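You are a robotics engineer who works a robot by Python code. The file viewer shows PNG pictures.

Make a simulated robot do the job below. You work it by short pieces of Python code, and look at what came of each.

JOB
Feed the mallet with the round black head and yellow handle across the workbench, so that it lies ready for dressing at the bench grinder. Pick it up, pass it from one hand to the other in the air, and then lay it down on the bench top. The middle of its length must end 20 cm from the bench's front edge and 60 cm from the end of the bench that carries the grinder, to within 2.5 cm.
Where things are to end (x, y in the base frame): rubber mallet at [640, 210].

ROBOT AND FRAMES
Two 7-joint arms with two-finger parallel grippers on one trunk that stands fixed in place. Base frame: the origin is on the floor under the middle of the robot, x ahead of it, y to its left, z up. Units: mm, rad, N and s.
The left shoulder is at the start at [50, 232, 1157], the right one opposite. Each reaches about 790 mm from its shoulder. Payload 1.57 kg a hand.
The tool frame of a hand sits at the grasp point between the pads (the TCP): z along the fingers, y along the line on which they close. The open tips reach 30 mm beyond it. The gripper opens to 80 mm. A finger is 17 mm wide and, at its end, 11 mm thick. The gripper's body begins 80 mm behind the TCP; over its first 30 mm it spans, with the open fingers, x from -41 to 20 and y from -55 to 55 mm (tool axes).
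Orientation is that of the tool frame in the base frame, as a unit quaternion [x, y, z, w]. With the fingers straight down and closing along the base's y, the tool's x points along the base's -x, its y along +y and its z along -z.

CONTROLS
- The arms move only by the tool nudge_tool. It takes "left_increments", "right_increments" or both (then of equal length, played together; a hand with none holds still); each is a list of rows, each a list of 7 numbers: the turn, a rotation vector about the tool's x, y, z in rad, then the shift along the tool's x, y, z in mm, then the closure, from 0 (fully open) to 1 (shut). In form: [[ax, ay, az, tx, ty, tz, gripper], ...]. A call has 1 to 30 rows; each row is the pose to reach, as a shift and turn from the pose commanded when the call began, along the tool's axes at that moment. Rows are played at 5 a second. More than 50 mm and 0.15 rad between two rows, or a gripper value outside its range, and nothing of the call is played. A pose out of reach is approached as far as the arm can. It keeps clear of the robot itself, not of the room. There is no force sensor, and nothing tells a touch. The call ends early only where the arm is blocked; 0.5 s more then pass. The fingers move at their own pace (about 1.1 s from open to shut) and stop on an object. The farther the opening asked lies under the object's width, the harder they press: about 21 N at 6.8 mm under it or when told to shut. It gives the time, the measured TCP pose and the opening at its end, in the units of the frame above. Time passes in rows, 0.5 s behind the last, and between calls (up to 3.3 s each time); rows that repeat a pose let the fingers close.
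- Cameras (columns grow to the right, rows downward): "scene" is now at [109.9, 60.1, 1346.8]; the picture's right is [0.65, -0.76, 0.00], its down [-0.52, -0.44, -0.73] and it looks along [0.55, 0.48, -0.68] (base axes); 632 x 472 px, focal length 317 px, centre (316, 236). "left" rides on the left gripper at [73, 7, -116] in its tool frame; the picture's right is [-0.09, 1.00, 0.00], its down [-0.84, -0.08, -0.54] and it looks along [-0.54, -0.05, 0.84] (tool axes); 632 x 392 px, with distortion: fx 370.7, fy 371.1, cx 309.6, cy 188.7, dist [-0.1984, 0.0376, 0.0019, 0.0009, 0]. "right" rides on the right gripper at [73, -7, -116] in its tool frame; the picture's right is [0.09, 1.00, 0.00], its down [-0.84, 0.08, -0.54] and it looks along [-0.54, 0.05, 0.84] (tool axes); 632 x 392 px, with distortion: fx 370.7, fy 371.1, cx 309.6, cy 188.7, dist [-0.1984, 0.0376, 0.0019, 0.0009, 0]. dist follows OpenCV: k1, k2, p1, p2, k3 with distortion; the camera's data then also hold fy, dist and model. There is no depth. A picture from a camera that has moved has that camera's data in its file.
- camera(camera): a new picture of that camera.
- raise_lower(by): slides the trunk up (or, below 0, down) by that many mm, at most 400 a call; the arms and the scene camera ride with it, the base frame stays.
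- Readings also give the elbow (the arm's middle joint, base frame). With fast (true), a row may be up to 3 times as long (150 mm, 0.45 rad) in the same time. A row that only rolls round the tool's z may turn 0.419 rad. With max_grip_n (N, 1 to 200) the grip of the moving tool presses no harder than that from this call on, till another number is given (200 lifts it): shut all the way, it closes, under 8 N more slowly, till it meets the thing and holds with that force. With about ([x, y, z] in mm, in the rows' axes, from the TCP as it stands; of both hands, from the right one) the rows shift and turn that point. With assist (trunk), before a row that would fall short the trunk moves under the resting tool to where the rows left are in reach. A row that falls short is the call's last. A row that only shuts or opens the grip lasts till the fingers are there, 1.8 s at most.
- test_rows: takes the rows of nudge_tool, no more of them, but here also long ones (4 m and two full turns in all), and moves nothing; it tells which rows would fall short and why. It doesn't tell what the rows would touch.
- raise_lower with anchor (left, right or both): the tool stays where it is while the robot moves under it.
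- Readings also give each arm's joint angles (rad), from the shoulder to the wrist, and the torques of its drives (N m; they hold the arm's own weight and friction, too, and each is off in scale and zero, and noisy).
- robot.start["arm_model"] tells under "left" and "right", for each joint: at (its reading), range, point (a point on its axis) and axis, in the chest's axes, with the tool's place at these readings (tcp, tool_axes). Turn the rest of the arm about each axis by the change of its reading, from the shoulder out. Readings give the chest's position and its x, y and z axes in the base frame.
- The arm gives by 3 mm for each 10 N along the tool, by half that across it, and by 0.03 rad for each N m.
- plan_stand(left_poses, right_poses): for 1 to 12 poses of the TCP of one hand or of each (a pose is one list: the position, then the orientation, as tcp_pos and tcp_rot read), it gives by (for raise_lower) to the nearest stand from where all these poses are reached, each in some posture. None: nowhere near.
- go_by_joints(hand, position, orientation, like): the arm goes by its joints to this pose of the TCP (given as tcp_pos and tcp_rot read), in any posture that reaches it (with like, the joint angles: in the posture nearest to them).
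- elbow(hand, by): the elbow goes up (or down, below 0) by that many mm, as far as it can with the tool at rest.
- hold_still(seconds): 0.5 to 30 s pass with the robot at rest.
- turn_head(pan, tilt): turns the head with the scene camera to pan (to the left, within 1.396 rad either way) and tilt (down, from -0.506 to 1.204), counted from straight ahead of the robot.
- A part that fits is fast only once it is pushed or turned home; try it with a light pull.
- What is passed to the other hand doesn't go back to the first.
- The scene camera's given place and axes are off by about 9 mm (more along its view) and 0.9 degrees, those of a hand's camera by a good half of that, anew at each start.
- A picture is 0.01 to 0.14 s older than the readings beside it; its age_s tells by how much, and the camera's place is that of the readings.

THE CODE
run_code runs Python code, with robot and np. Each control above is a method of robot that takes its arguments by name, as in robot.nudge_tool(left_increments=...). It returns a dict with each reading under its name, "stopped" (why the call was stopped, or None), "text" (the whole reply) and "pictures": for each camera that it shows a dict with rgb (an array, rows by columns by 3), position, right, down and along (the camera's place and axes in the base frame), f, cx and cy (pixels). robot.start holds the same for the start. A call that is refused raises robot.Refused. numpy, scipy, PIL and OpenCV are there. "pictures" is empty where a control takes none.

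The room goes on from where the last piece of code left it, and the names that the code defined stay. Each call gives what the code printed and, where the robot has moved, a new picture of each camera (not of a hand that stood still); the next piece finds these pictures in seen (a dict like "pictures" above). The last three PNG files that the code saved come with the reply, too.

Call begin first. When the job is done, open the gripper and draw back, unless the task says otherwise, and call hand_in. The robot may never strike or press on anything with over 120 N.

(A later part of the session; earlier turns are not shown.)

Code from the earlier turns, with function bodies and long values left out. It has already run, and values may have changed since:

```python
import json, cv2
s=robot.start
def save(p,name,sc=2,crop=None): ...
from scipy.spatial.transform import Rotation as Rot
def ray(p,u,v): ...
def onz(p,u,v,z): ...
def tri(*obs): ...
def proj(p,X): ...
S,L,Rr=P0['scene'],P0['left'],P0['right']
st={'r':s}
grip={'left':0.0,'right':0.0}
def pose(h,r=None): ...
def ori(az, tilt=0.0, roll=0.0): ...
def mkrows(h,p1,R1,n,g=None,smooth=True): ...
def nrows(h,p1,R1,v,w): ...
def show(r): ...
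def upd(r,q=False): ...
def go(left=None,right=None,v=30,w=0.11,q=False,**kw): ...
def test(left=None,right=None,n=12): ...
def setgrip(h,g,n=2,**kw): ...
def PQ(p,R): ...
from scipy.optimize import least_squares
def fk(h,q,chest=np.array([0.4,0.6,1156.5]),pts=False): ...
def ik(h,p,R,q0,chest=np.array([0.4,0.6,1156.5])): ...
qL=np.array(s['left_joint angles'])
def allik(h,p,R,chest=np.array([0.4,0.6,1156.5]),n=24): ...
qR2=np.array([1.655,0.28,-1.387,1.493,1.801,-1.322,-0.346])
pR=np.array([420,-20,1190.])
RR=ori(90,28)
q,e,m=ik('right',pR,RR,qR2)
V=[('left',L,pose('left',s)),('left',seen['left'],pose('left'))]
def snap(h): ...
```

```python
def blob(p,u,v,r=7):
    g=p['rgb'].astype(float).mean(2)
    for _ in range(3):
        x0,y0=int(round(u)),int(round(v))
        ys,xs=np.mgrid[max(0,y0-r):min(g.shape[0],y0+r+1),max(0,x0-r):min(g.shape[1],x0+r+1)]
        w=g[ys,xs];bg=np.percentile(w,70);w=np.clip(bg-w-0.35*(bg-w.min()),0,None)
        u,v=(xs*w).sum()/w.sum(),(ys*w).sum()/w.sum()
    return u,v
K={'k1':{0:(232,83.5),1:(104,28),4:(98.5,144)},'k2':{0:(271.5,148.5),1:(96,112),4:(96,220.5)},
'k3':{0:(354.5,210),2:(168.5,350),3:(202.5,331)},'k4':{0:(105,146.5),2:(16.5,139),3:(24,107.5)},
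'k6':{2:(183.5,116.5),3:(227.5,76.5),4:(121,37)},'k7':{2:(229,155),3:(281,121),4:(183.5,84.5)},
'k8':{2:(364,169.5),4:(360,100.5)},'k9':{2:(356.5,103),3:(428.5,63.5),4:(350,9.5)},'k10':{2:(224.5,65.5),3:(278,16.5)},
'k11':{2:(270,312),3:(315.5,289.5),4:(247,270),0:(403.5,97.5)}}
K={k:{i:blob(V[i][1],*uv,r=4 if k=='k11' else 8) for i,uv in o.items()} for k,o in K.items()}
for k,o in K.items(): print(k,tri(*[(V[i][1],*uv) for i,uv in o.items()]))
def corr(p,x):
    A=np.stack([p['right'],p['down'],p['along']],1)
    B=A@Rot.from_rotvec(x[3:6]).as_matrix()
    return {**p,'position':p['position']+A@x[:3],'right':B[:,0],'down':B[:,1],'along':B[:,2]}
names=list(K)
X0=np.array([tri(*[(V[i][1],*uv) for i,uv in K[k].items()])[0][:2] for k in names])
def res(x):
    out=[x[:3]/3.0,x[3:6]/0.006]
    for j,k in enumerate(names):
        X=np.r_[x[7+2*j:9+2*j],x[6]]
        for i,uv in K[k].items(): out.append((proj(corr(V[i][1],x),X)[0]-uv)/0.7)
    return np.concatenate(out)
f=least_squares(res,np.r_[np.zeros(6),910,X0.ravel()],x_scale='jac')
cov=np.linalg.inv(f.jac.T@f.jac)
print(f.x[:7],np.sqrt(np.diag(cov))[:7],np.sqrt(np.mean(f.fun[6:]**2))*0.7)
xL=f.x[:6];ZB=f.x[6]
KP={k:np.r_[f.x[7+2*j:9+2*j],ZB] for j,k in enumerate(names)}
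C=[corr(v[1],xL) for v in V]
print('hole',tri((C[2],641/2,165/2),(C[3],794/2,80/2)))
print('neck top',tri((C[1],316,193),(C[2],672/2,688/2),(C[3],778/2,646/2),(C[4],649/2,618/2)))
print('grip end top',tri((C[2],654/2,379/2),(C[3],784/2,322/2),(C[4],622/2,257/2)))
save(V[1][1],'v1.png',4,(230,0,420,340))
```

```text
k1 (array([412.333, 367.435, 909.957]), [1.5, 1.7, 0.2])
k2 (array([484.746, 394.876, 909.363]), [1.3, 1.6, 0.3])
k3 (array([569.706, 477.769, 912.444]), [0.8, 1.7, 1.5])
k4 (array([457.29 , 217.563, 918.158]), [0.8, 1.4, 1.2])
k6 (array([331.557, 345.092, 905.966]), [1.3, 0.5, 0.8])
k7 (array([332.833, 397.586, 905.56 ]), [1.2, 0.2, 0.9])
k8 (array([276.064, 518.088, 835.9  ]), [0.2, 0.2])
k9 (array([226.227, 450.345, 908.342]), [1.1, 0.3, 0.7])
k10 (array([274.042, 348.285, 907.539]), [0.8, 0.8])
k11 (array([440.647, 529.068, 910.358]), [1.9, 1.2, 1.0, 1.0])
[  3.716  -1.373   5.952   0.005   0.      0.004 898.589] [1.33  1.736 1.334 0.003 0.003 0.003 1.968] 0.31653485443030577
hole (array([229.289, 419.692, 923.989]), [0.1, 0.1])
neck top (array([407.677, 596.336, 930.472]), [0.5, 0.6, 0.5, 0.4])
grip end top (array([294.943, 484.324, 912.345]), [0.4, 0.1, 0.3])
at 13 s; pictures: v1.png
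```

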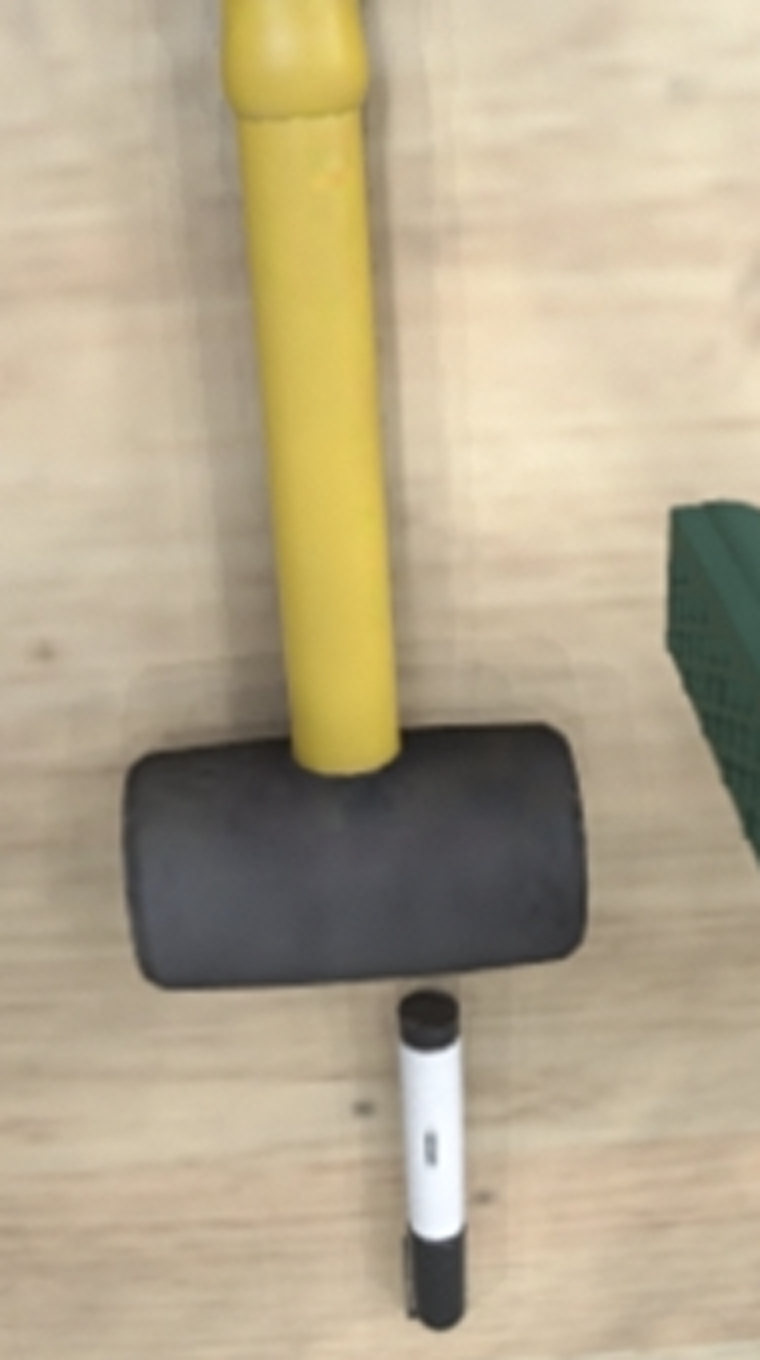

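```python
p,R=V[4][2]
for nm,cam in(('raw',V[4][1]),('corr',C[4])):
    print(nm,proj(cam,[p+R.apply([x,y,30]) for y in(-40.1,40.1) for x in(8.5,-8.5)]).round(1).tolist())
    for uv,y in(((206,144.5),-40.1),((213.5,175.5),-40.1),((398,127),40.1),((397,161),40.1)):
        o,d=ray(cam,*uv);o=R.inv().apply(o-p);d=R.inv().apply(d)
        print('  at z=30:',o+d*(30-o[2])/d[2])
im=np.hstack([V[4][1]['rgb'][110:210,160:240],V[4][1]['rgb'][110:210,380:460]])
save(im,'tips.png',8)
```

```text
raw [[219.2, 141.6], [227.0, 174.9], [404.0, 126.0], [402.7, 160.8]]
  at z=30: [  7.777 -46.321  30.   ]
  at z=30: [ -8.182 -46.522  30.   ]
  at z=30: [ 8.234 37.483 30.   ]
  at z=30: [-8.392 37.486 30.   ]
corr [[206.9, 145.5], [215.8, 179.8], [398.5, 128.3], [397.5, 164.4]]
  at z=30: [  9.031 -40.394  30.   ]
  at z=30: [ -6.204 -40.611  30.   ]
  at z=30: [ 9.094 39.886 30.   ]
  at z=30: [-6.806 39.818 30.   ]
at 13 s; pictures: tips.png
```

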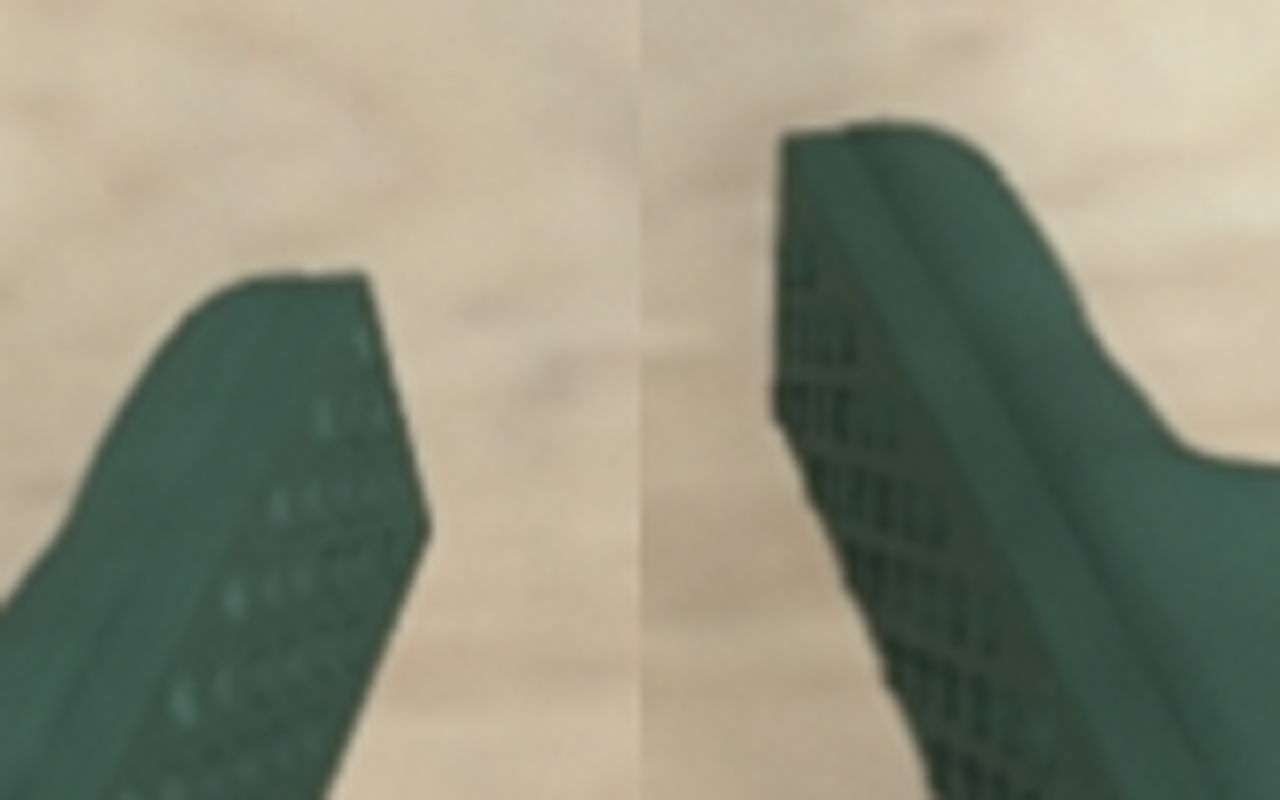

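```python
R1=snap('right');S1=snap('scene')
OBS=[('left',V[i][1],k,uv) for k,o in K.items() for i,uv in o.items()]
for k,uv in {'k1':(586,79),'k2':(582,132),'k3':(599.5,189),'k4':(473.5,97),'k6':(593.5,12.5),'k7':(623.5,23)}.items(): OBS.append(('right',Rr,k,blob(Rr,*uv,6)))
for k,uv in {'k1':(298,258.5),'k2':(311.5,233),'k3':(308.5,199),'k4':(381,283),'k6':(274.5,290.5),'k7':(255,276)}.items(): OBS.append(('scene',S,k,blob(S,*uv,4)))
for k in('k1','k2','k3','k4','k6'):
    uv=proj(R1,KP[k])[0];b=blob(R1,*uv,7);print(k,uv,np.array(b));OBS.append(('right',R1,k,b))
TIPS={'left':(V[4][1],V[4][2],40.1,[(206,144),(213.5,175.5),(397.5,126.5),(396.5,161)]),'right':(Rr,pose('right',s),39.9,[(205,126.5),(205.5,162),(412,142.5),(404.5,177)])}
idx={'left':0,'right':6,'scene':12}
def res2(x):
    out=[x[0:3]/4,x[3:6]/0.006,x[6:9]/4,x[9:12]/0.006,x[12:15]/7,x[15:18]/0.011]
    for h,p,k,uv in OBS:
        j=names.index(k);X=np.r_[x[20+2*j:22+2*j],x[18]]
        out.append((proj(corr(p,x[idx[h]:idx[h]+6]),X)[0]-uv)/0.8)
    for h,(p,(t,R),w,uvs) in TIPS.items():
        out.append(((proj(corr(p,x[idx[h]:idx[h]+6]),[t+R.apply([a,y,30]) for y in(-w,w) for a in(x[19],-x[19])])-uvs)/1.0).ravel())
    return np.concatenate(out)
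f2=least_squares(res2,np.r_[xL,np.zeros(12),ZB,8,f.x[7:]],x_scale='jac',loss='soft_l1')
x=f2.x;print(x[:6],x[6:12],x[12:18],x[18:20],np.sqrt(np.diag(np.linalg.inv(f2.jac.T@f2.jac)))[18]);print(np.abs(f2.fun[18:]).round(1))
XC={h:x[i:i+6] for h,i in idx.items()};ZB=x[18]
C=[corr(v[1],XC['left']) for v in V];CS=corr(S,XC['scene']);CR=corr(Rr,XC['right']);CR1=corr(R1,XC['right'])
print('hole',tri((C[2],641/2,165/2),(C[3],794/2,80/2)))
print('neck top',tri((C[1],316,193),(C[2],672/2,688/2),(C[3],778/2,646/2),(C[4],649/2,618/2)))
print('edge',onz(CS,225/2,692/2,ZB),onz(CS,1260/2,606/2,ZB),onz(CR,500,1,ZB),onz(CR,175,244,ZB),onz(C[2],0,61,ZB),onz(C[2],630,13,ZB),onz(C[0],93,1,ZB))
print('end',onz(CR,275/2,662/2,ZB),onz(CR,400/2,715/2,ZB))
```

```text
k1 [301.876 149.218] [298.953 152.058]
k2 [258.965 154.934] [254.876 158.283]
k3 [215.206 175.822] [210.237 179.979]
k4 [272.285  78.06 ] [268.066  79.566]
k6 [353.96  146.122] [352.641 148.429]
[ 4.346  0.242  6.457  0.009 -0.     0.005] [-0.921 -1.754 18.948  0.009  0.008  0.007] [-0.756 -4.037  2.876  0.009  0.001  0.014] [897.896   7.814] 1.0243218018806413
[0.6 0.  0.6 0.1 0.1 0.6 0.3 0.2 0.4 0.1 0.  0.1 0.3 0.3 0.4 0.  0.2 0.8 1.1 0.  0.4 0.9 0.1 0.3 0.4 0.4 0.6 0.3 0.  0.3 0.  0.2 0.4 0.1 0.2 0.  0.1
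 0.2 0.  0.1 0.  0.1 1.1 0.1 0.7 0.  0.6 0.3 0.4 0.3 0.4 0.  0.2 0.5 0.2 0.4 0.6 0.5 0.2 0.  0.2 0.  0.2 0.4 0.  0.  0.5 0.2 0.4 0.2 0.  0.1 0.  0.
 0.  0.1 0.3 0.5 0.  0.2 0.1 0.2 0.2 0.1 0.3 0.1 0.2 0.2 0.3 1.4 0.2 0.3 0.1 0.4 0.5 0.7 0.2 0.4 0.1 0.7 0.1 0.1 1.5 0.5 0.2 0.1 1.2 0.2]
hole (array([229.532, 420.569, 924.435]), [0.2, 0.2])
neck top (array([408.222, 597.187, 929.758]), [0.5, 0.5, 0.6, 0.5])
edge [ 96.388 463.173 897.896] [ 694.172 -132.758  897.896] [345.382 216.552 897.896] [ 731.583 -174.163  897.896] [406.717 156.749 897.896] [-21.05  587.263 897.896] [312.636 249.406 897.896]
end [ 972.842 -285.805  897.896] [1044.314 -165.744  897.896]
at 13 s; pictures: none, as the robot has not moved
```

```python
def ymask(p):
    im=p['rgb'].astype(float);return (im[...,0]+im[...,1])/2-im[...,2]
def rays(p,uv):
    return np.array([ray(p,*a)[1] for a in uv])
A0=np.array([408.2,597.2,922.]);A1=np.array([229.5,420.6,912.]);U=(A0-A1)/np.linalg.norm(A0-A1)
def edges(cam,dd):
    Y=ymask(cam).astype(np.float32);out=[]
    for d in dd:
        c=proj(cam,A0-U*d)[0];c2=proj(cam,A0-U*(d+5))[0];t=(c2-c)/np.linalg.norm(c2-c);n=np.array([-t[1],t[0]])
        ss=np.arange(-35,35.01,0.25);P=c+ss[:,None]*n
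        if P[:,1].min()<0 and c[1]<20: continue
        y=cv2.remap(Y,P[:,0].astype(np.float32)[None],P[:,1].astype(np.float32)[None],cv2.INTER_LINEAR)[0]
        th=(np.percentile(y,92)+np.percentile(y,15))/2;i=np.where(y>th)[0]
        out.append((P[i[0]],P[i[-1]]))
    return out
pl=[]
for nm,cam,dd in(('V0',C[0],[15,30,45,60]),('V1',C[1],[15,40,70,100]),('V2',C[2],[15,40,70,100]),('V3',C[3],[15,40,70,100]),('V4',C[4],[15,40,70,100]),('R1',CR1,[20,40,70,100]),('S',CS,[20,40,70,100])):
    for d,(a,b) in zip(dd,edges(cam,dd)):
        o,da=ray(cam,*a);_,db=ray(cam,*b)
        na=np.cross(U,da);na/=np.linalg.norm(na);nb=np.cross(U,db);nb/=np.linalg.norm(nb)
        ea=na@(o-A0);eb=nb@(o-A0)
        print(nm,d,'n',((na+nb)/2).round(2),'centre off',round((ea+eb)/2,1),'width',round(abs(ea-eb),1))
# head outline
for cam,pts in((C[1],[(261,218),(376.5,210),(290,185),(290,246.5),(350,181.5),(350,243)]),(C[4],[(269.5,322),(385,318),(290,292.5),(290,355),(360,289),(360,351)])):
    print([ (lambda X:(round((X-A0)@U,1),round((X-A0)@np.cross([0,0,1],U),1)))(onz(cam,*uv,922.5)) for uv in pts])
print('butt',[(onz(c,*uv,911)-A0)@U for c,uv in((C[2],(320,65)),(C[3],(394,19.5)))])
save(R1,'r1.png',6,(220,160,420,260))
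```

```text
V0 15 n [-0.7   0.7   0.13] centre off 1.2 width 22.3
V0 30 n [-0.7   0.7   0.13] centre off 1.1 width 22.2
V0 45 n [-0.7   0.7   0.13] centre off 1.0 width 22.3
V1 15 n [-0.7   0.71 -0.02] centre off 1.2 width 22.0
V1 40 n [-0.7   0.71 -0.02] centre off 1.2 width 22.3
V1 70 n [-0.7   0.71 -0.02] centre off 1.2 width 22.1
V1 100 n [-0.7   0.71 -0.02] centre off 1.1 width 22.4
V2 15 n [-0.7   0.71  0.01] centre off 0.8 width 22.1
V2 40 n [-0.7   0.71  0.01] centre off 0.5 width 22.0
V2 70 n [-0.7   0.71  0.01] centre off 0.5 width 21.7
V2 100 n [-0.7   0.71  0.01] centre off 0.5 width 21.9
V3 15 n [-0.69  0.69  0.2 ] centre off 0.7 width 22.2
V3 40 n [-0.69  0.69  0.21] centre off 0.8 width 21.1
V3 70 n [-0.69  0.69  0.21] centre off 0.9 width 21.1
V3 100 n [-0.69  0.69  0.2 ] centre off 0.7 width 21.8
V4 15 n [-0.7   0.71 -0.03] centre off 0.0 width 22.7
V4 40 n [-0.7   0.71 -0.03] centre off -0.0 width 22.0
V4 70 n [-0.7   0.71 -0.03] centre off 0.1 width 21.8
V4 100 n [-0.7   0.71 -0.03] centre off 0.1 width 22.1
R1 20 n [-0.41  0.37  0.84] centre off 1.9 width 20.4
R1 40 n [-0.41  0.37  0.84] centre off 1.8 width 19.0
R1 70 n [-0.41  0.37  0.84] centre off 1.5 width 19.1
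R1 100 n [-0.41  0.37  0.84] centre off 0.8 width 19.2
S 20 n [-0.67  0.65  0.36] centre off 2.0 width 21.9
S 40 n [-0.67  0.65  0.36] centre off 1.9 width 21.4
S 70 n [-0.67  0.65  0.36] centre off 1.9 width 20.8
S 100 n [-0.67  0.65  0.36] centre off 1.6 width 20.6
[(np.float64(28.6), np.float64(-53.2)), (np.float64(27.7), np.float64(55.3)), (np.float64(-5.7), np.float64(-22.2)), (np.float64(65.9), np.float64(-29.6)), (np.float64(-5.3), np.float64(31.0)), (np.float64(66.0), np.float64(30.0))]
[(np.float64(25.0), np.float64(-52.5)), (np.float64(27.7), np.float64(54.5)), (np.float64(-14.5), np.float64(-29.0)), (np.float64(80.8), np.float64(-39.5)), (np.float64(-14.3), np.float64(30.9)), (np.float64(79.4), np.float64(32.0))]
butt [np.float64(-264.48837331469014), np.float64(-264.22898647185826)]
at 13 s; pictures: r1.png
```

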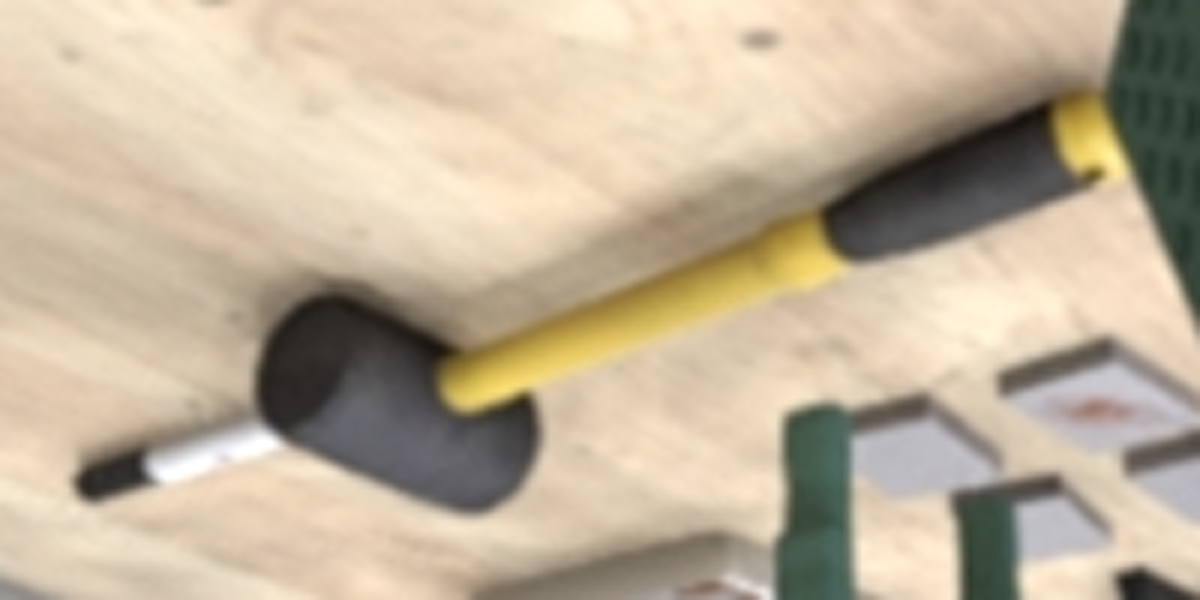

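```python
def hpose(c,az,sep,tl=18,tr=28,dep=10):
    u=np.array([np.cos(np.radians(az)),np.sin(np.radians(az)),0]);c=np.array(c,float)
    RL=ori(az-180,tl);RR=ori(az,tr)
    return (c+u*sep/2-RL.apply([0,0,dep]),RL),(c-u*sep/2-RR.apply([0,0,dep]),RR)
for sep in(60,45,40,35,25):
    a,b=hpose([420,160,1050],95,sep)
    r=robot.test_rows(left_increments=mkrows('left',*a,12,g=0.72),right_increments=mkrows('right',*b,12,g=0.3))
    print(sep,r['text'])
```

```text
60 every row is in reach
45 every row is in reach
40 every row is in reach
35 every row is in reach
25 every row is in reach
at 13 s; pictures: scene
```

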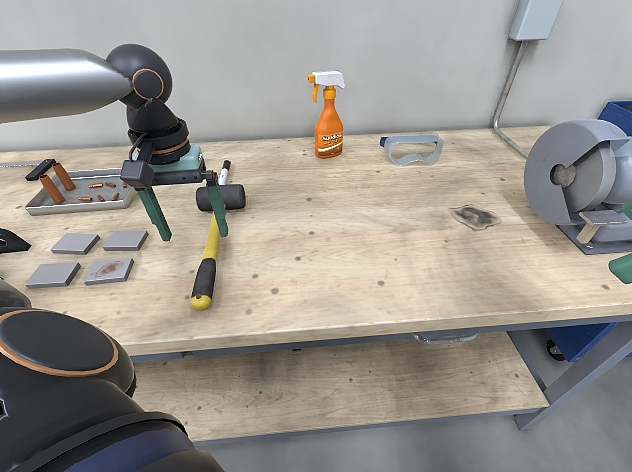

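```python
go(left=([330,430,1090],ori(30,5)),q=True)
grip['left']=0.72
a,b=hpose([420,160,1050],95,43)
go(left=(a[0]+[0,80,20],ori(-30,12)),q=True)
go(left=a)
grip['right']=0.3
go(right=(b[0]-b[1].apply([0,0,70]),b[1]))
upd(robot.turn_head(pan=0.35,tilt=0.75),True)
```

```text
t 20.2 stopped None
left [418.5, 185.0, 1059.9] [0.668, 0.728, -0.106, 0.116] w 21.9 q [-0.775, 2.299, 0.892, 1.862, 2.251, -1.169, -0.738] tau [7.52, 1.8, 6.12, -2.67, 0.32, 0.12, -0.23] elb [204.9, 441.9, 1296.5]
right [419.9, -20.4, 1189.7] [0.688, -0.685, -0.169, -0.172] w 79.8 q [1.876, 0.461, -1.244, 1.539, 2.032, -1.569, -0.344] tau [13.0, 0.37, 4.37, -0.82, 0.03, 0.3, 0.11] elb [308.2, -347.6, 1247.1]
chest [-0.4, 1.3, 1156.8]
t 22.0 stopped None
left [418.3, 185.5, 1060.1] [0.667, 0.728, -0.105, 0.117] w 21.9 q [-0.771, 2.297, 0.894, 1.862, 2.255, -1.175, -0.738] tau [7.28, 1.73, 5.83, -2.36, 0.27, 0.28, -0.18] elb [205.3, 444.3, 1297.2]
right [425.7, 102.5, 1123.0] [0.714, -0.657, -0.179, -0.164] w 55.8 q [1.796, 0.133, -1.354, 1.361, 1.923, -1.395, -0.367] tau [13.24, 2.23, 4.55, -0.18, -0.06, 0.37, 0.13] elb [335.2, -252.7, 1225.4]
chest [-0.4, 0.9, 1154.7]
at 23 s; pictures: scene, right, left
```

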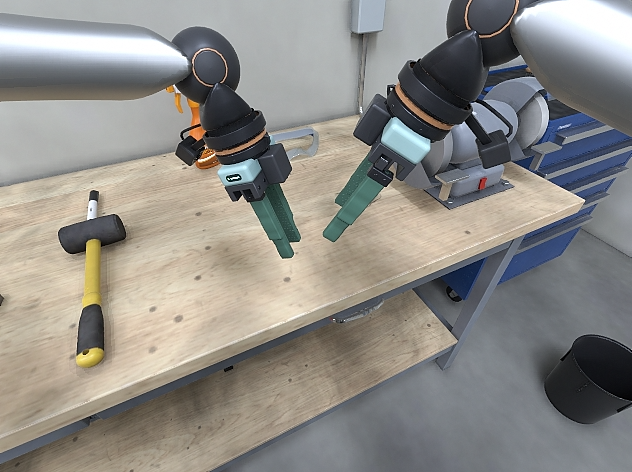

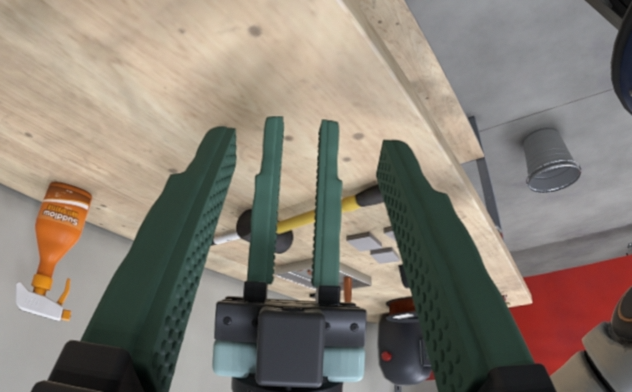

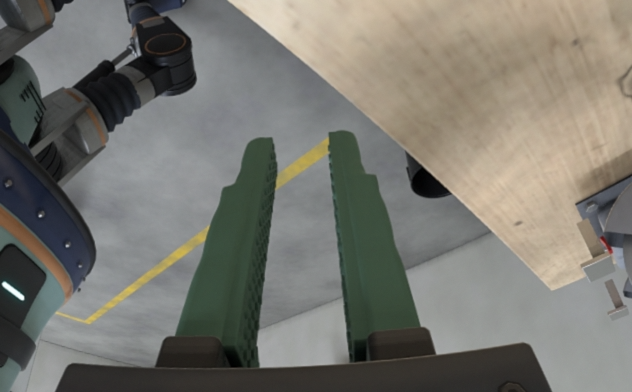

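```python
qL=np.array(st['r']['left_joint angles']);qR=np.array(st['r']['right_joint angles'])
for az in(70,80,90):
  for c in ([450,240,1030],[470,250,1030],[450,270,1030]):
    a,b=hpose(c,az,43)
    A=ik('left',*a,qL);B=ik('right',*b,qR)
    print(az,c,'L',A[0],round(A[1],1),round(A[2],2),'R',B[0],round(B[1],1),round(B[2],2))
save(seen['scene'],'s1.png',3,(150,0,550,300))
```

```text
70 [450, 240, 1030] L [-0.897  2.31   0.835  1.52   2.338 -1.374 -1.49 ] 0.0 0.25 R [ 1.695 -0.209 -1.485  1.155  1.582 -1.191  0.162] 0.0 0.19
70 [470, 250, 1030] L [-0.949  2.347  0.856  1.401  2.348 -1.41  -1.552] 0.0 0.2 R [ 1.688 -0.275 -1.476  0.993  1.603 -1.197  0.059] 0.0 0.13
70 [450, 270, 1030] L [-0.873  2.272  0.788  1.482  2.339 -1.406 -1.568] 0.0 0.28 R [ 1.703 -0.329 -1.488  0.991  1.6   -1.186  0.115] 0.0 0.07
80 [450, 240, 1030] L [-0.851  2.267  0.807  1.592  2.316 -1.312 -1.303] 0.0 0.3 R [ 1.673 -0.215 -1.459  1.072  1.667 -1.211 -0.107] 0.0 0.19
80 [470, 250, 1030] L [-0.904  2.302  0.828  1.478  2.331 -1.343 -1.365] 0.0 0.25 R [ 1.671 -0.292 -1.449  0.893  1.689 -1.225 -0.216] 0.0 0.11
80 [450, 270, 1030] L [-0.824  2.227  0.758  1.553  2.319 -1.346 -1.382] 0.0 0.33 R [ 1.684 -0.34  -1.463  0.9    1.686 -1.208 -0.158] 0.0 0.06
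90 [450, 240, 1030] L [-0.804  2.227  0.778  1.666  2.283 -1.252 -1.106] 0.0 0.34 R [ 1.659 -0.245 -1.435  0.952  1.753 -1.257 -0.383] 0.0 0.16
90 [470, 250, 1030] L [-0.856  2.261  0.799  1.556  2.302 -1.279 -1.169] 0.0 0.3 R [ 1.662 -0.34  -1.421  0.739  1.772 -1.283 -0.505] 0.0 0.06
90 [450, 270, 1030] L [-0.773  2.185  0.728  1.626  2.287 -1.287 -1.187] 0.0 0.38 R [ 1.673 -0.381 -1.436  0.756  1.772 -1.261 -0.446] 0.0 0.02
at 23 s; pictures: s1.png
```

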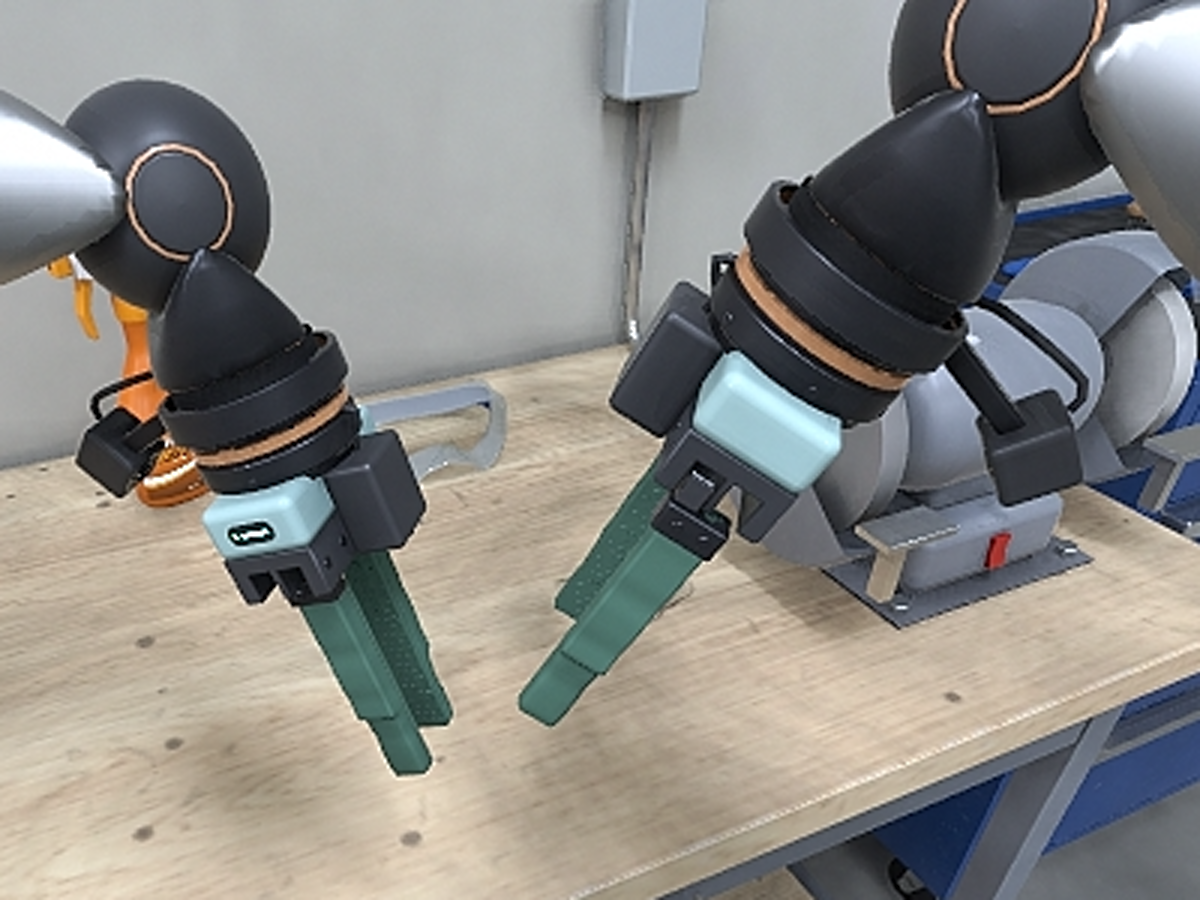

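```python
HC=[470,238,1030];HAZ=82
a,b=hpose(HC,HAZ,44)
go(left=a,right=(b[0]-b[1].apply([0,0,70]),b[1]))
go(right=b,v=12)
print(a[0],b[0])
upd(robot.turn_head(pan=0.45,tilt=0.7),True)
save(snap('scene'),'s1.png',3,(150,50,500,320))
```

```text
t 24.7 stopped None
left [473.7, 262.8, 1038.6] [0.747, 0.646, -0.118, 0.102] w 21.9 q [-0.949, 2.288, 0.913, 1.499, 2.279, -1.349, -1.279] tau [8.92, 1.93, 6.05, -1.76, 0.22, 0.23, -0.12] elb [221.9, 443.2, 1265.0]
right [462.6, 178.6, 1098.0] [-0.636, 0.733, 0.159, 0.18] w 55.8 q [1.805, -0.14, -1.447, 1.035, 1.84, -1.295, -0.23] tau [14.46, 2.68, 4.27, 0.18, -0.11, 0.41, 0.19] elb [332.6, -170.6, 1225.5]
chest [-0.4, 0.1, 1156.6]
t 26.6 stopped None
left [473.8, 262.7, 1038.7] [0.746, 0.647, -0.117, 0.102] w 21.9 q [-0.948, 2.288, 0.911, 1.501, 2.278, -1.347, -1.276] tau [8.44, 2.07, 5.9, -2.09, 0.36, 0.12, -0.15] elb [224.1, 443.9, 1266.9]
right [464.2, 211.5, 1039.1] [-0.636, 0.733, 0.157, 0.183] w 55.8 q [1.696, -0.241, -1.499, 0.953, 1.758, -1.199, -0.244] tau [14.21, 2.18, 4.06, 0.2, 0.0, 0.37, 0.12] elb [328.1, -143.4, 1192.5]
chest [-0.2, 0.2, 1156.6]
[ 473.492  262.846 1039.511] [ 466.285  211.565 1038.829]
at 28 s; pictures: scene, right, left, s1.png
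```

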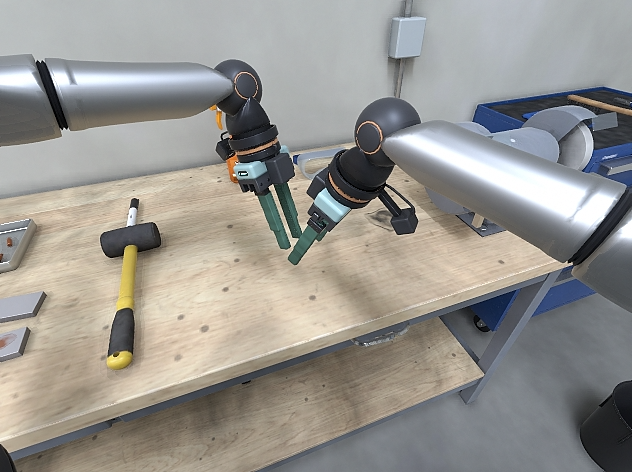

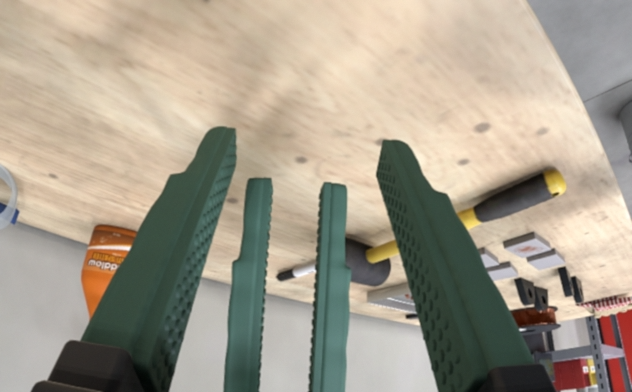

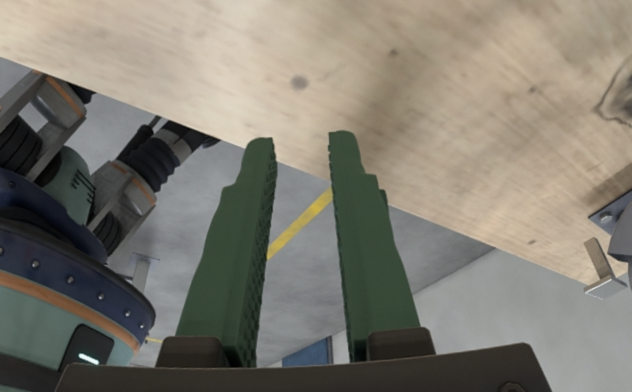

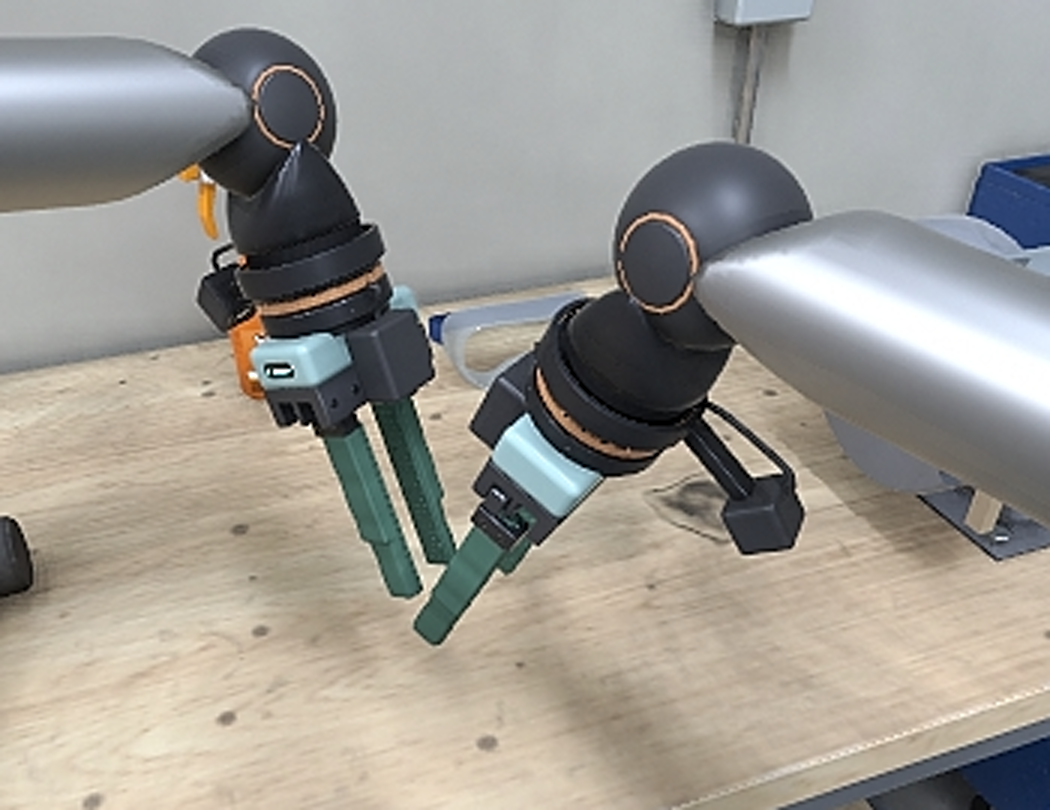

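```python
go(right=(b[0]-b[1].apply([0,0,70]),b[1]),q=True)
grip['left']=0.35
go(left=([390,420,1090],ori(-25,15)),q=True)
go(left=([330,520,1040],ori(44.5,18)),q=True)
LAZ=42
uL=np.array([np.cos(np.radians(LAZ)),np.sin(np.radians(LAZ)),0])
RL_=ori(LAZ,30);pL_=np.array([640,210,923.])-80*uL-RL_.apply([0,0,10])
print(pL_)
test(right=(pL_,RL_))
go(right=(pL_+[0,0,50],RL_))
test(right=(pL_,RL_))
test(right=(pL_+15*uL,RL_))
```

```text
[576.833 153.124 931.66 ]
every row is in reach
t 38.2 stopped None
left [332.6, 518.6, 1040.9] [-0.372, 0.915, 0.062, 0.142] w 52.0 q [-0.311, 1.333, 0.812, 1.991, 1.257, -1.943, 0.927] tau [3.23, 7.35, 5.76, -0.15, -0.15, 0.18, -0.15] elb [48.6, 522.6, 1096.2]
right [575.6, 152.3, 984.3] [-0.344, 0.903, 0.093, 0.241] w 55.8 q [1.658, -0.209, -1.688, 0.824, 1.557, -1.03, 0.346] tau [15.58, 1.15, 3.37, -0.3, -0.24, 0.26, 0.15] elb [334.6, -151.7, 1174.0]
chest [-0.4, 0.5, 1151.1]
every row is in reach
every row is in reach
at 38 s; pictures: scene, right, left
```

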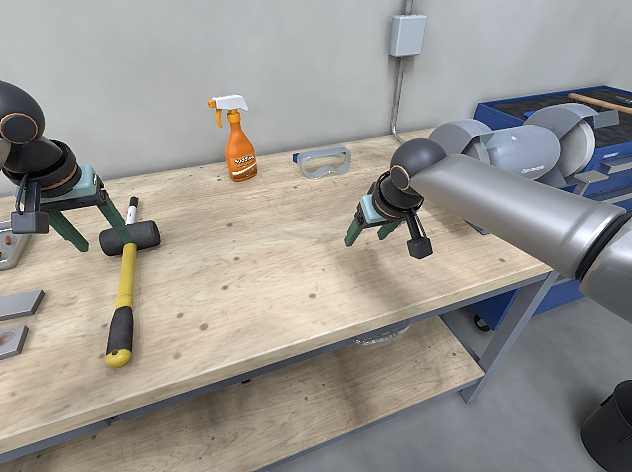

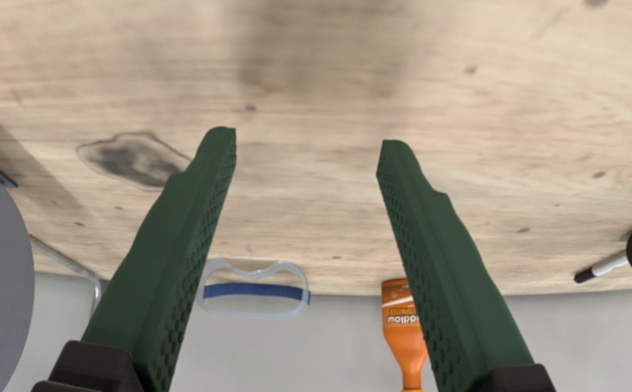

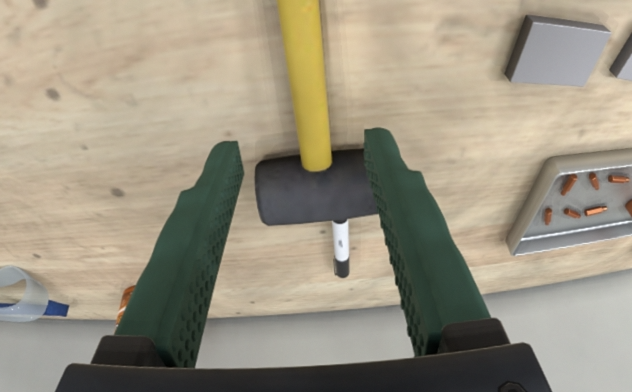

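```python
go(right=([430,20,1190],ori(70,25)),q=True)
upd(robot.elbow(hand='left',by=130))
upd(robot.turn_head(pan=-0.1,tilt=0.6),True)
S2=snap('scene');save(S2,'s2.png',2)
```

```text
t 43.1 stopped None
left [331.6, 517.3, 1039.6] [-0.372, 0.915, 0.062, 0.141] w 52.0 q [-1.042, 1.4, 1.4, 1.997, 1.361, -1.766, 0.972] tau [3.24, 3.16, 6.21, -0.19, -0.27, 0.15, -0.14] elb [25.6, 524.3, 1139.5]
right [429.6, 20.4, 1188.4] [-0.561, 0.799, 0.124, 0.178] w 55.8 q [1.995, 0.351, -1.384, 1.527, 1.95, -1.464, 0.056] tau [12.63, 1.74, 4.41, -1.49, -0.13, 0.33, 0.09] elb [303.7, -313.1, 1280.9]
chest [0.6, 0.4, 1157.3]
at 44 s; pictures: scene, right, s2.png
```

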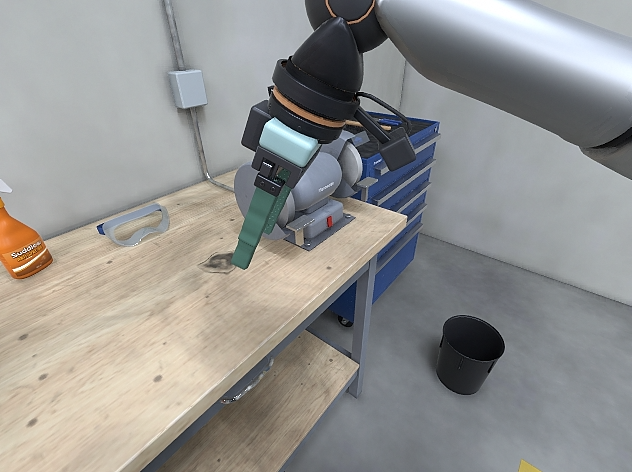

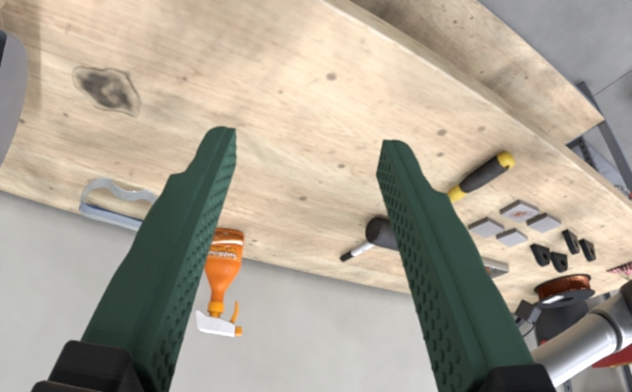

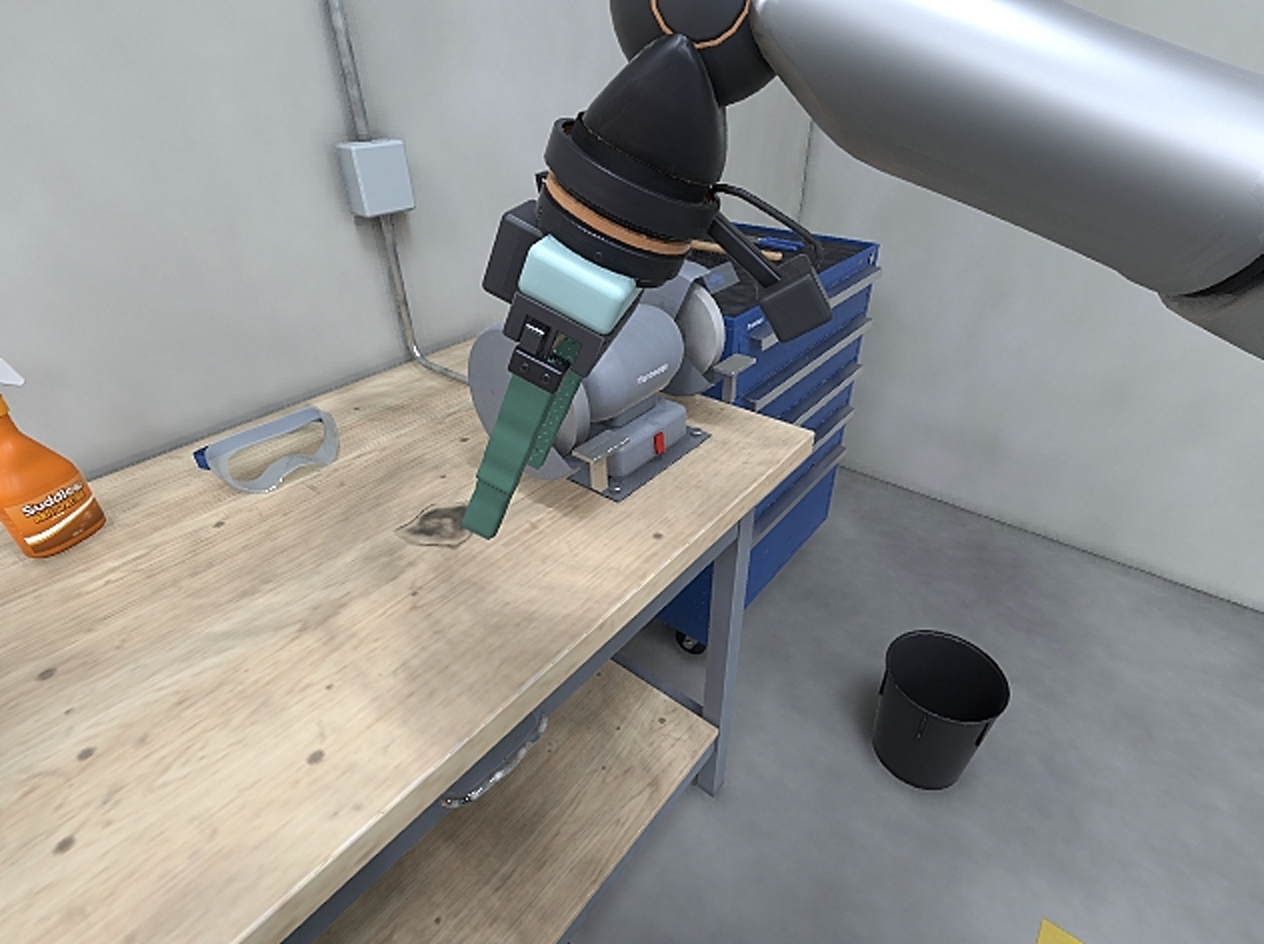

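```python
CS2=corr(S2,XC['scene'])
cor=onz(CS2,813/2,433/2,ZB);e1=onz(CS2,232/2,942/2,ZB);e2=onz(CS2,700/2,395/2,ZB)
print(cor,e1,e2)
ed=(e1-cor)/np.linalg.norm(e1-cor);nd=np.array([ed[1],-ed[0],0]);print(ed,nd,'target from words',cor+600*ed+200*nd)
upd(robot.turn_head(pan=0.8,tilt=0.72),True)
A0=np.array([407.7,597.7,923.5]);A1=np.array([229.2,420.9,912.]);U=(A0-A1)/np.linalg.norm(A0-A1)
MAZ=np.degrees(np.arctan2(U[1],U[0]));print(MAZ,np.degrees(np.arcsin(U[2])))
GL=A0-68*U;RP=ori(MAZ,20.5);pP=GL-RP.apply([0,0,13]);print(GL,pP,'lowest tip z',min((pP+RP.apply([a,0,30]))[2] for a in(-8.5,8.5)))
go(left=(pP-RP.apply([0,0,45]),RP),v=20)
test(left=(pP,RP))
```

```text
[ 904.422 -348.427  897.896] [337.205 229.014 897.896] [1043.554 -210.31   897.896]
[-0.701  0.713  0.   ] [0.713 0.701 0.   ] target from words [626.643 219.762 897.896]
44.725859606266795 2.620790198326488
[359.438 549.897 920.391] [356.203 546.694 932.567] lowest tip z 901.4904781492908
t 47.5 stopped None
left [346.4, 536.2, 975.5] [-0.375, 0.91, 0.069, 0.164] w 52.0 q [-0.85, 1.33, 1.016, 1.981, 1.185, -1.569, 0.96] tau [2.54, 4.67, 6.56, 0.32, -0.35, 0.28, -0.12] elb [18.2, 520.5, 1115.4]
right [430.9, 19.0, 1187.9] [-0.561, 0.799, 0.124, 0.178] w 55.8 q [1.991, 0.353, -1.386, 1.534, 1.948, -1.461, 0.058] tau [12.9, 1.31, 4.36, -1.97, -0.07, 0.25, 0.09] elb [308.8, -316.6, 1280.9]
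chest [-0.1, -0.5, 1160.3]
every row is in reach
at 47 s; pictures: scene, left
```

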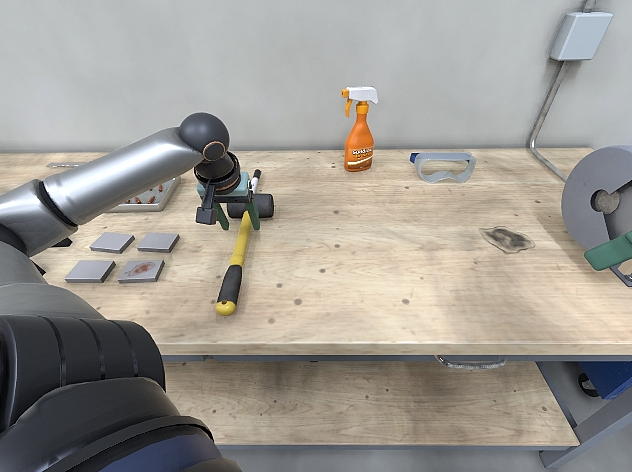

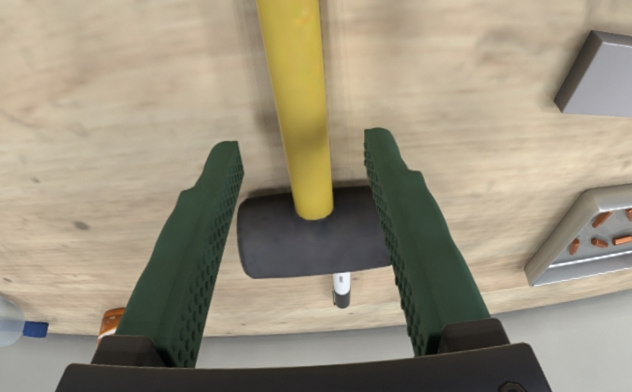

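```python
cam=corr(seen['left'],XC['left'])
dd=[15,40,70,90]
for d,(a,b) in zip(dd,edges(cam,dd)):
    o,da=ray(cam,*a);_,db=ray(cam,*b)
    na=np.cross(U,da);na/=np.linalg.norm(na);nb=np.cross(U,db);nb/=np.linalg.norm(nb)
    print(d,a,b,((na+nb)/2).round(2),round((na@(o-A0)+nb@(o-A0))/2,1),round(abs(na@(o-A0)-nb@(o-A0)),1))
print('neck top',tri((C[1],316,193),(C[3],778/2,646/2),(cam,314,219.5)))
```

```text
15 [292.891 193.237] [331.504 187.758] [-0.7   0.71 -0.06] 1.3 23.0
40 [288.015 164.207] [329.352 158.345] [-0.7   0.71 -0.06] 1.5 22.5
70 [279.471 121.742] [325.759 115.186] [-0.7   0.71 -0.06] 1.4 22.5
90 [273.356  87.467] [323.358  80.391] [-0.7   0.71 -0.06] 1.5 22.4
neck top (array([406.263, 595.666, 933.465]), [0.3, 1.9, 1.8])
at 47 s; pictures: none, as the robot has not moved
```

```python
pP=GL-RP.apply([0,0,14.5])+np.array([-0.7,0.7,0])*1.0
go(left=(pP+[0,0,6],RP),v=12,q=True)
r=go(left=(pP,RP),v=4);print(pP)
tau0=np.array(r['left_joint torques'])
```

```text
t 49.8 stopped None
left [356.0, 547.3, 933.9] [-0.376, 0.91, 0.065, 0.164] w 52.0 q [-0.81, 1.337, 0.862, 1.911, 1.148, -1.449, 0.948] tau [2.78, 5.63, 6.46, 0.05, -0.29, 0.32, -0.05] elb [22.4, 519.8, 1107.6]
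right [430.9, 18.9, 1188.1] [-0.561, 0.799, 0.124, 0.178] w 55.8 q [2.0, 0.347, -1.381, 1.518, 1.955, -1.471, 0.054] tau [12.58, 1.22, 4.27, -1.5, -0.12, 0.25, 0.12] elb [307.4, -315.0, 1275.0]
chest [-0.1, -0.3, 1155.3]
[355.13  547.024 933.972]
at 50 s; pictures: scene, left
```

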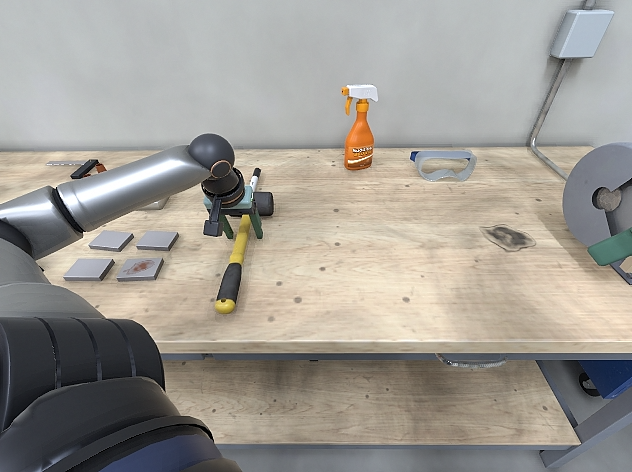

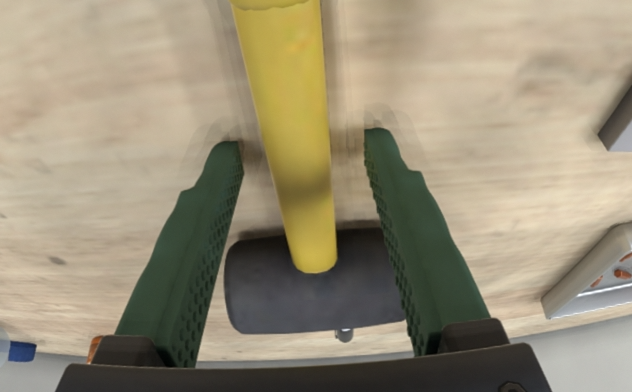

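```python
p,R=pose('left');print(p-pP)
if np.linalg.norm(p-pP)<4:
    setgrip('left',0.65,2)
    r=setgrip('left',1.0,4)
    G0=snap('left')
```

```text
[ 0.87   0.276 -0.072]
t 50.7 stopped None
left [356.0, 547.2, 933.8] [-0.376, 0.91, 0.065, 0.164] w 27.9 q [-0.81, 1.337, 0.862, 1.913, 1.147, -1.447, 0.948] tau [2.95, 5.25, 6.62, 0.2, -0.24, 0.22, -0.14] elb [22.4, 519.8, 1107.6]
right [430.9, 18.9, 1188.2] [-0.561, 0.799, 0.124, 0.178] w 55.8 q [2.0, 0.347, -1.381, 1.518, 1.955, -1.471, 0.054] tau [12.33, 1.13, 4.53, -1.34, -0.08, 0.3, 0.13] elb [307.4, -315.0, 1275.0]
chest [-0.1, -0.3, 1155.3]
t 51.9 stopped None
left [356.0, 547.2, 933.7] [-0.376, 0.91, 0.065, 0.164] w 22.8 q [-0.81, 1.337, 0.862, 1.913, 1.147, -1.447, 0.949] tau [2.72, 5.54, 6.79, 0.18, -0.21, 0.21, -0.14] elb [22.4, 519.8, 1107.6]
right [430.9, 18.9, 1188.2] [-0.561, 0.799, 0.124, 0.178] w 55.8 q [2.0, 0.347, -1.381, 1.518, 1.955, -1.471, 0.054] tau [12.57, 1.05, 4.56, -1.54, -0.12, 0.26, 0.09] elb [307.4, -315.0, 1275.0]
chest [-0.1, -0.3, 1155.3]
at 52 s; pictures: scene, left
```

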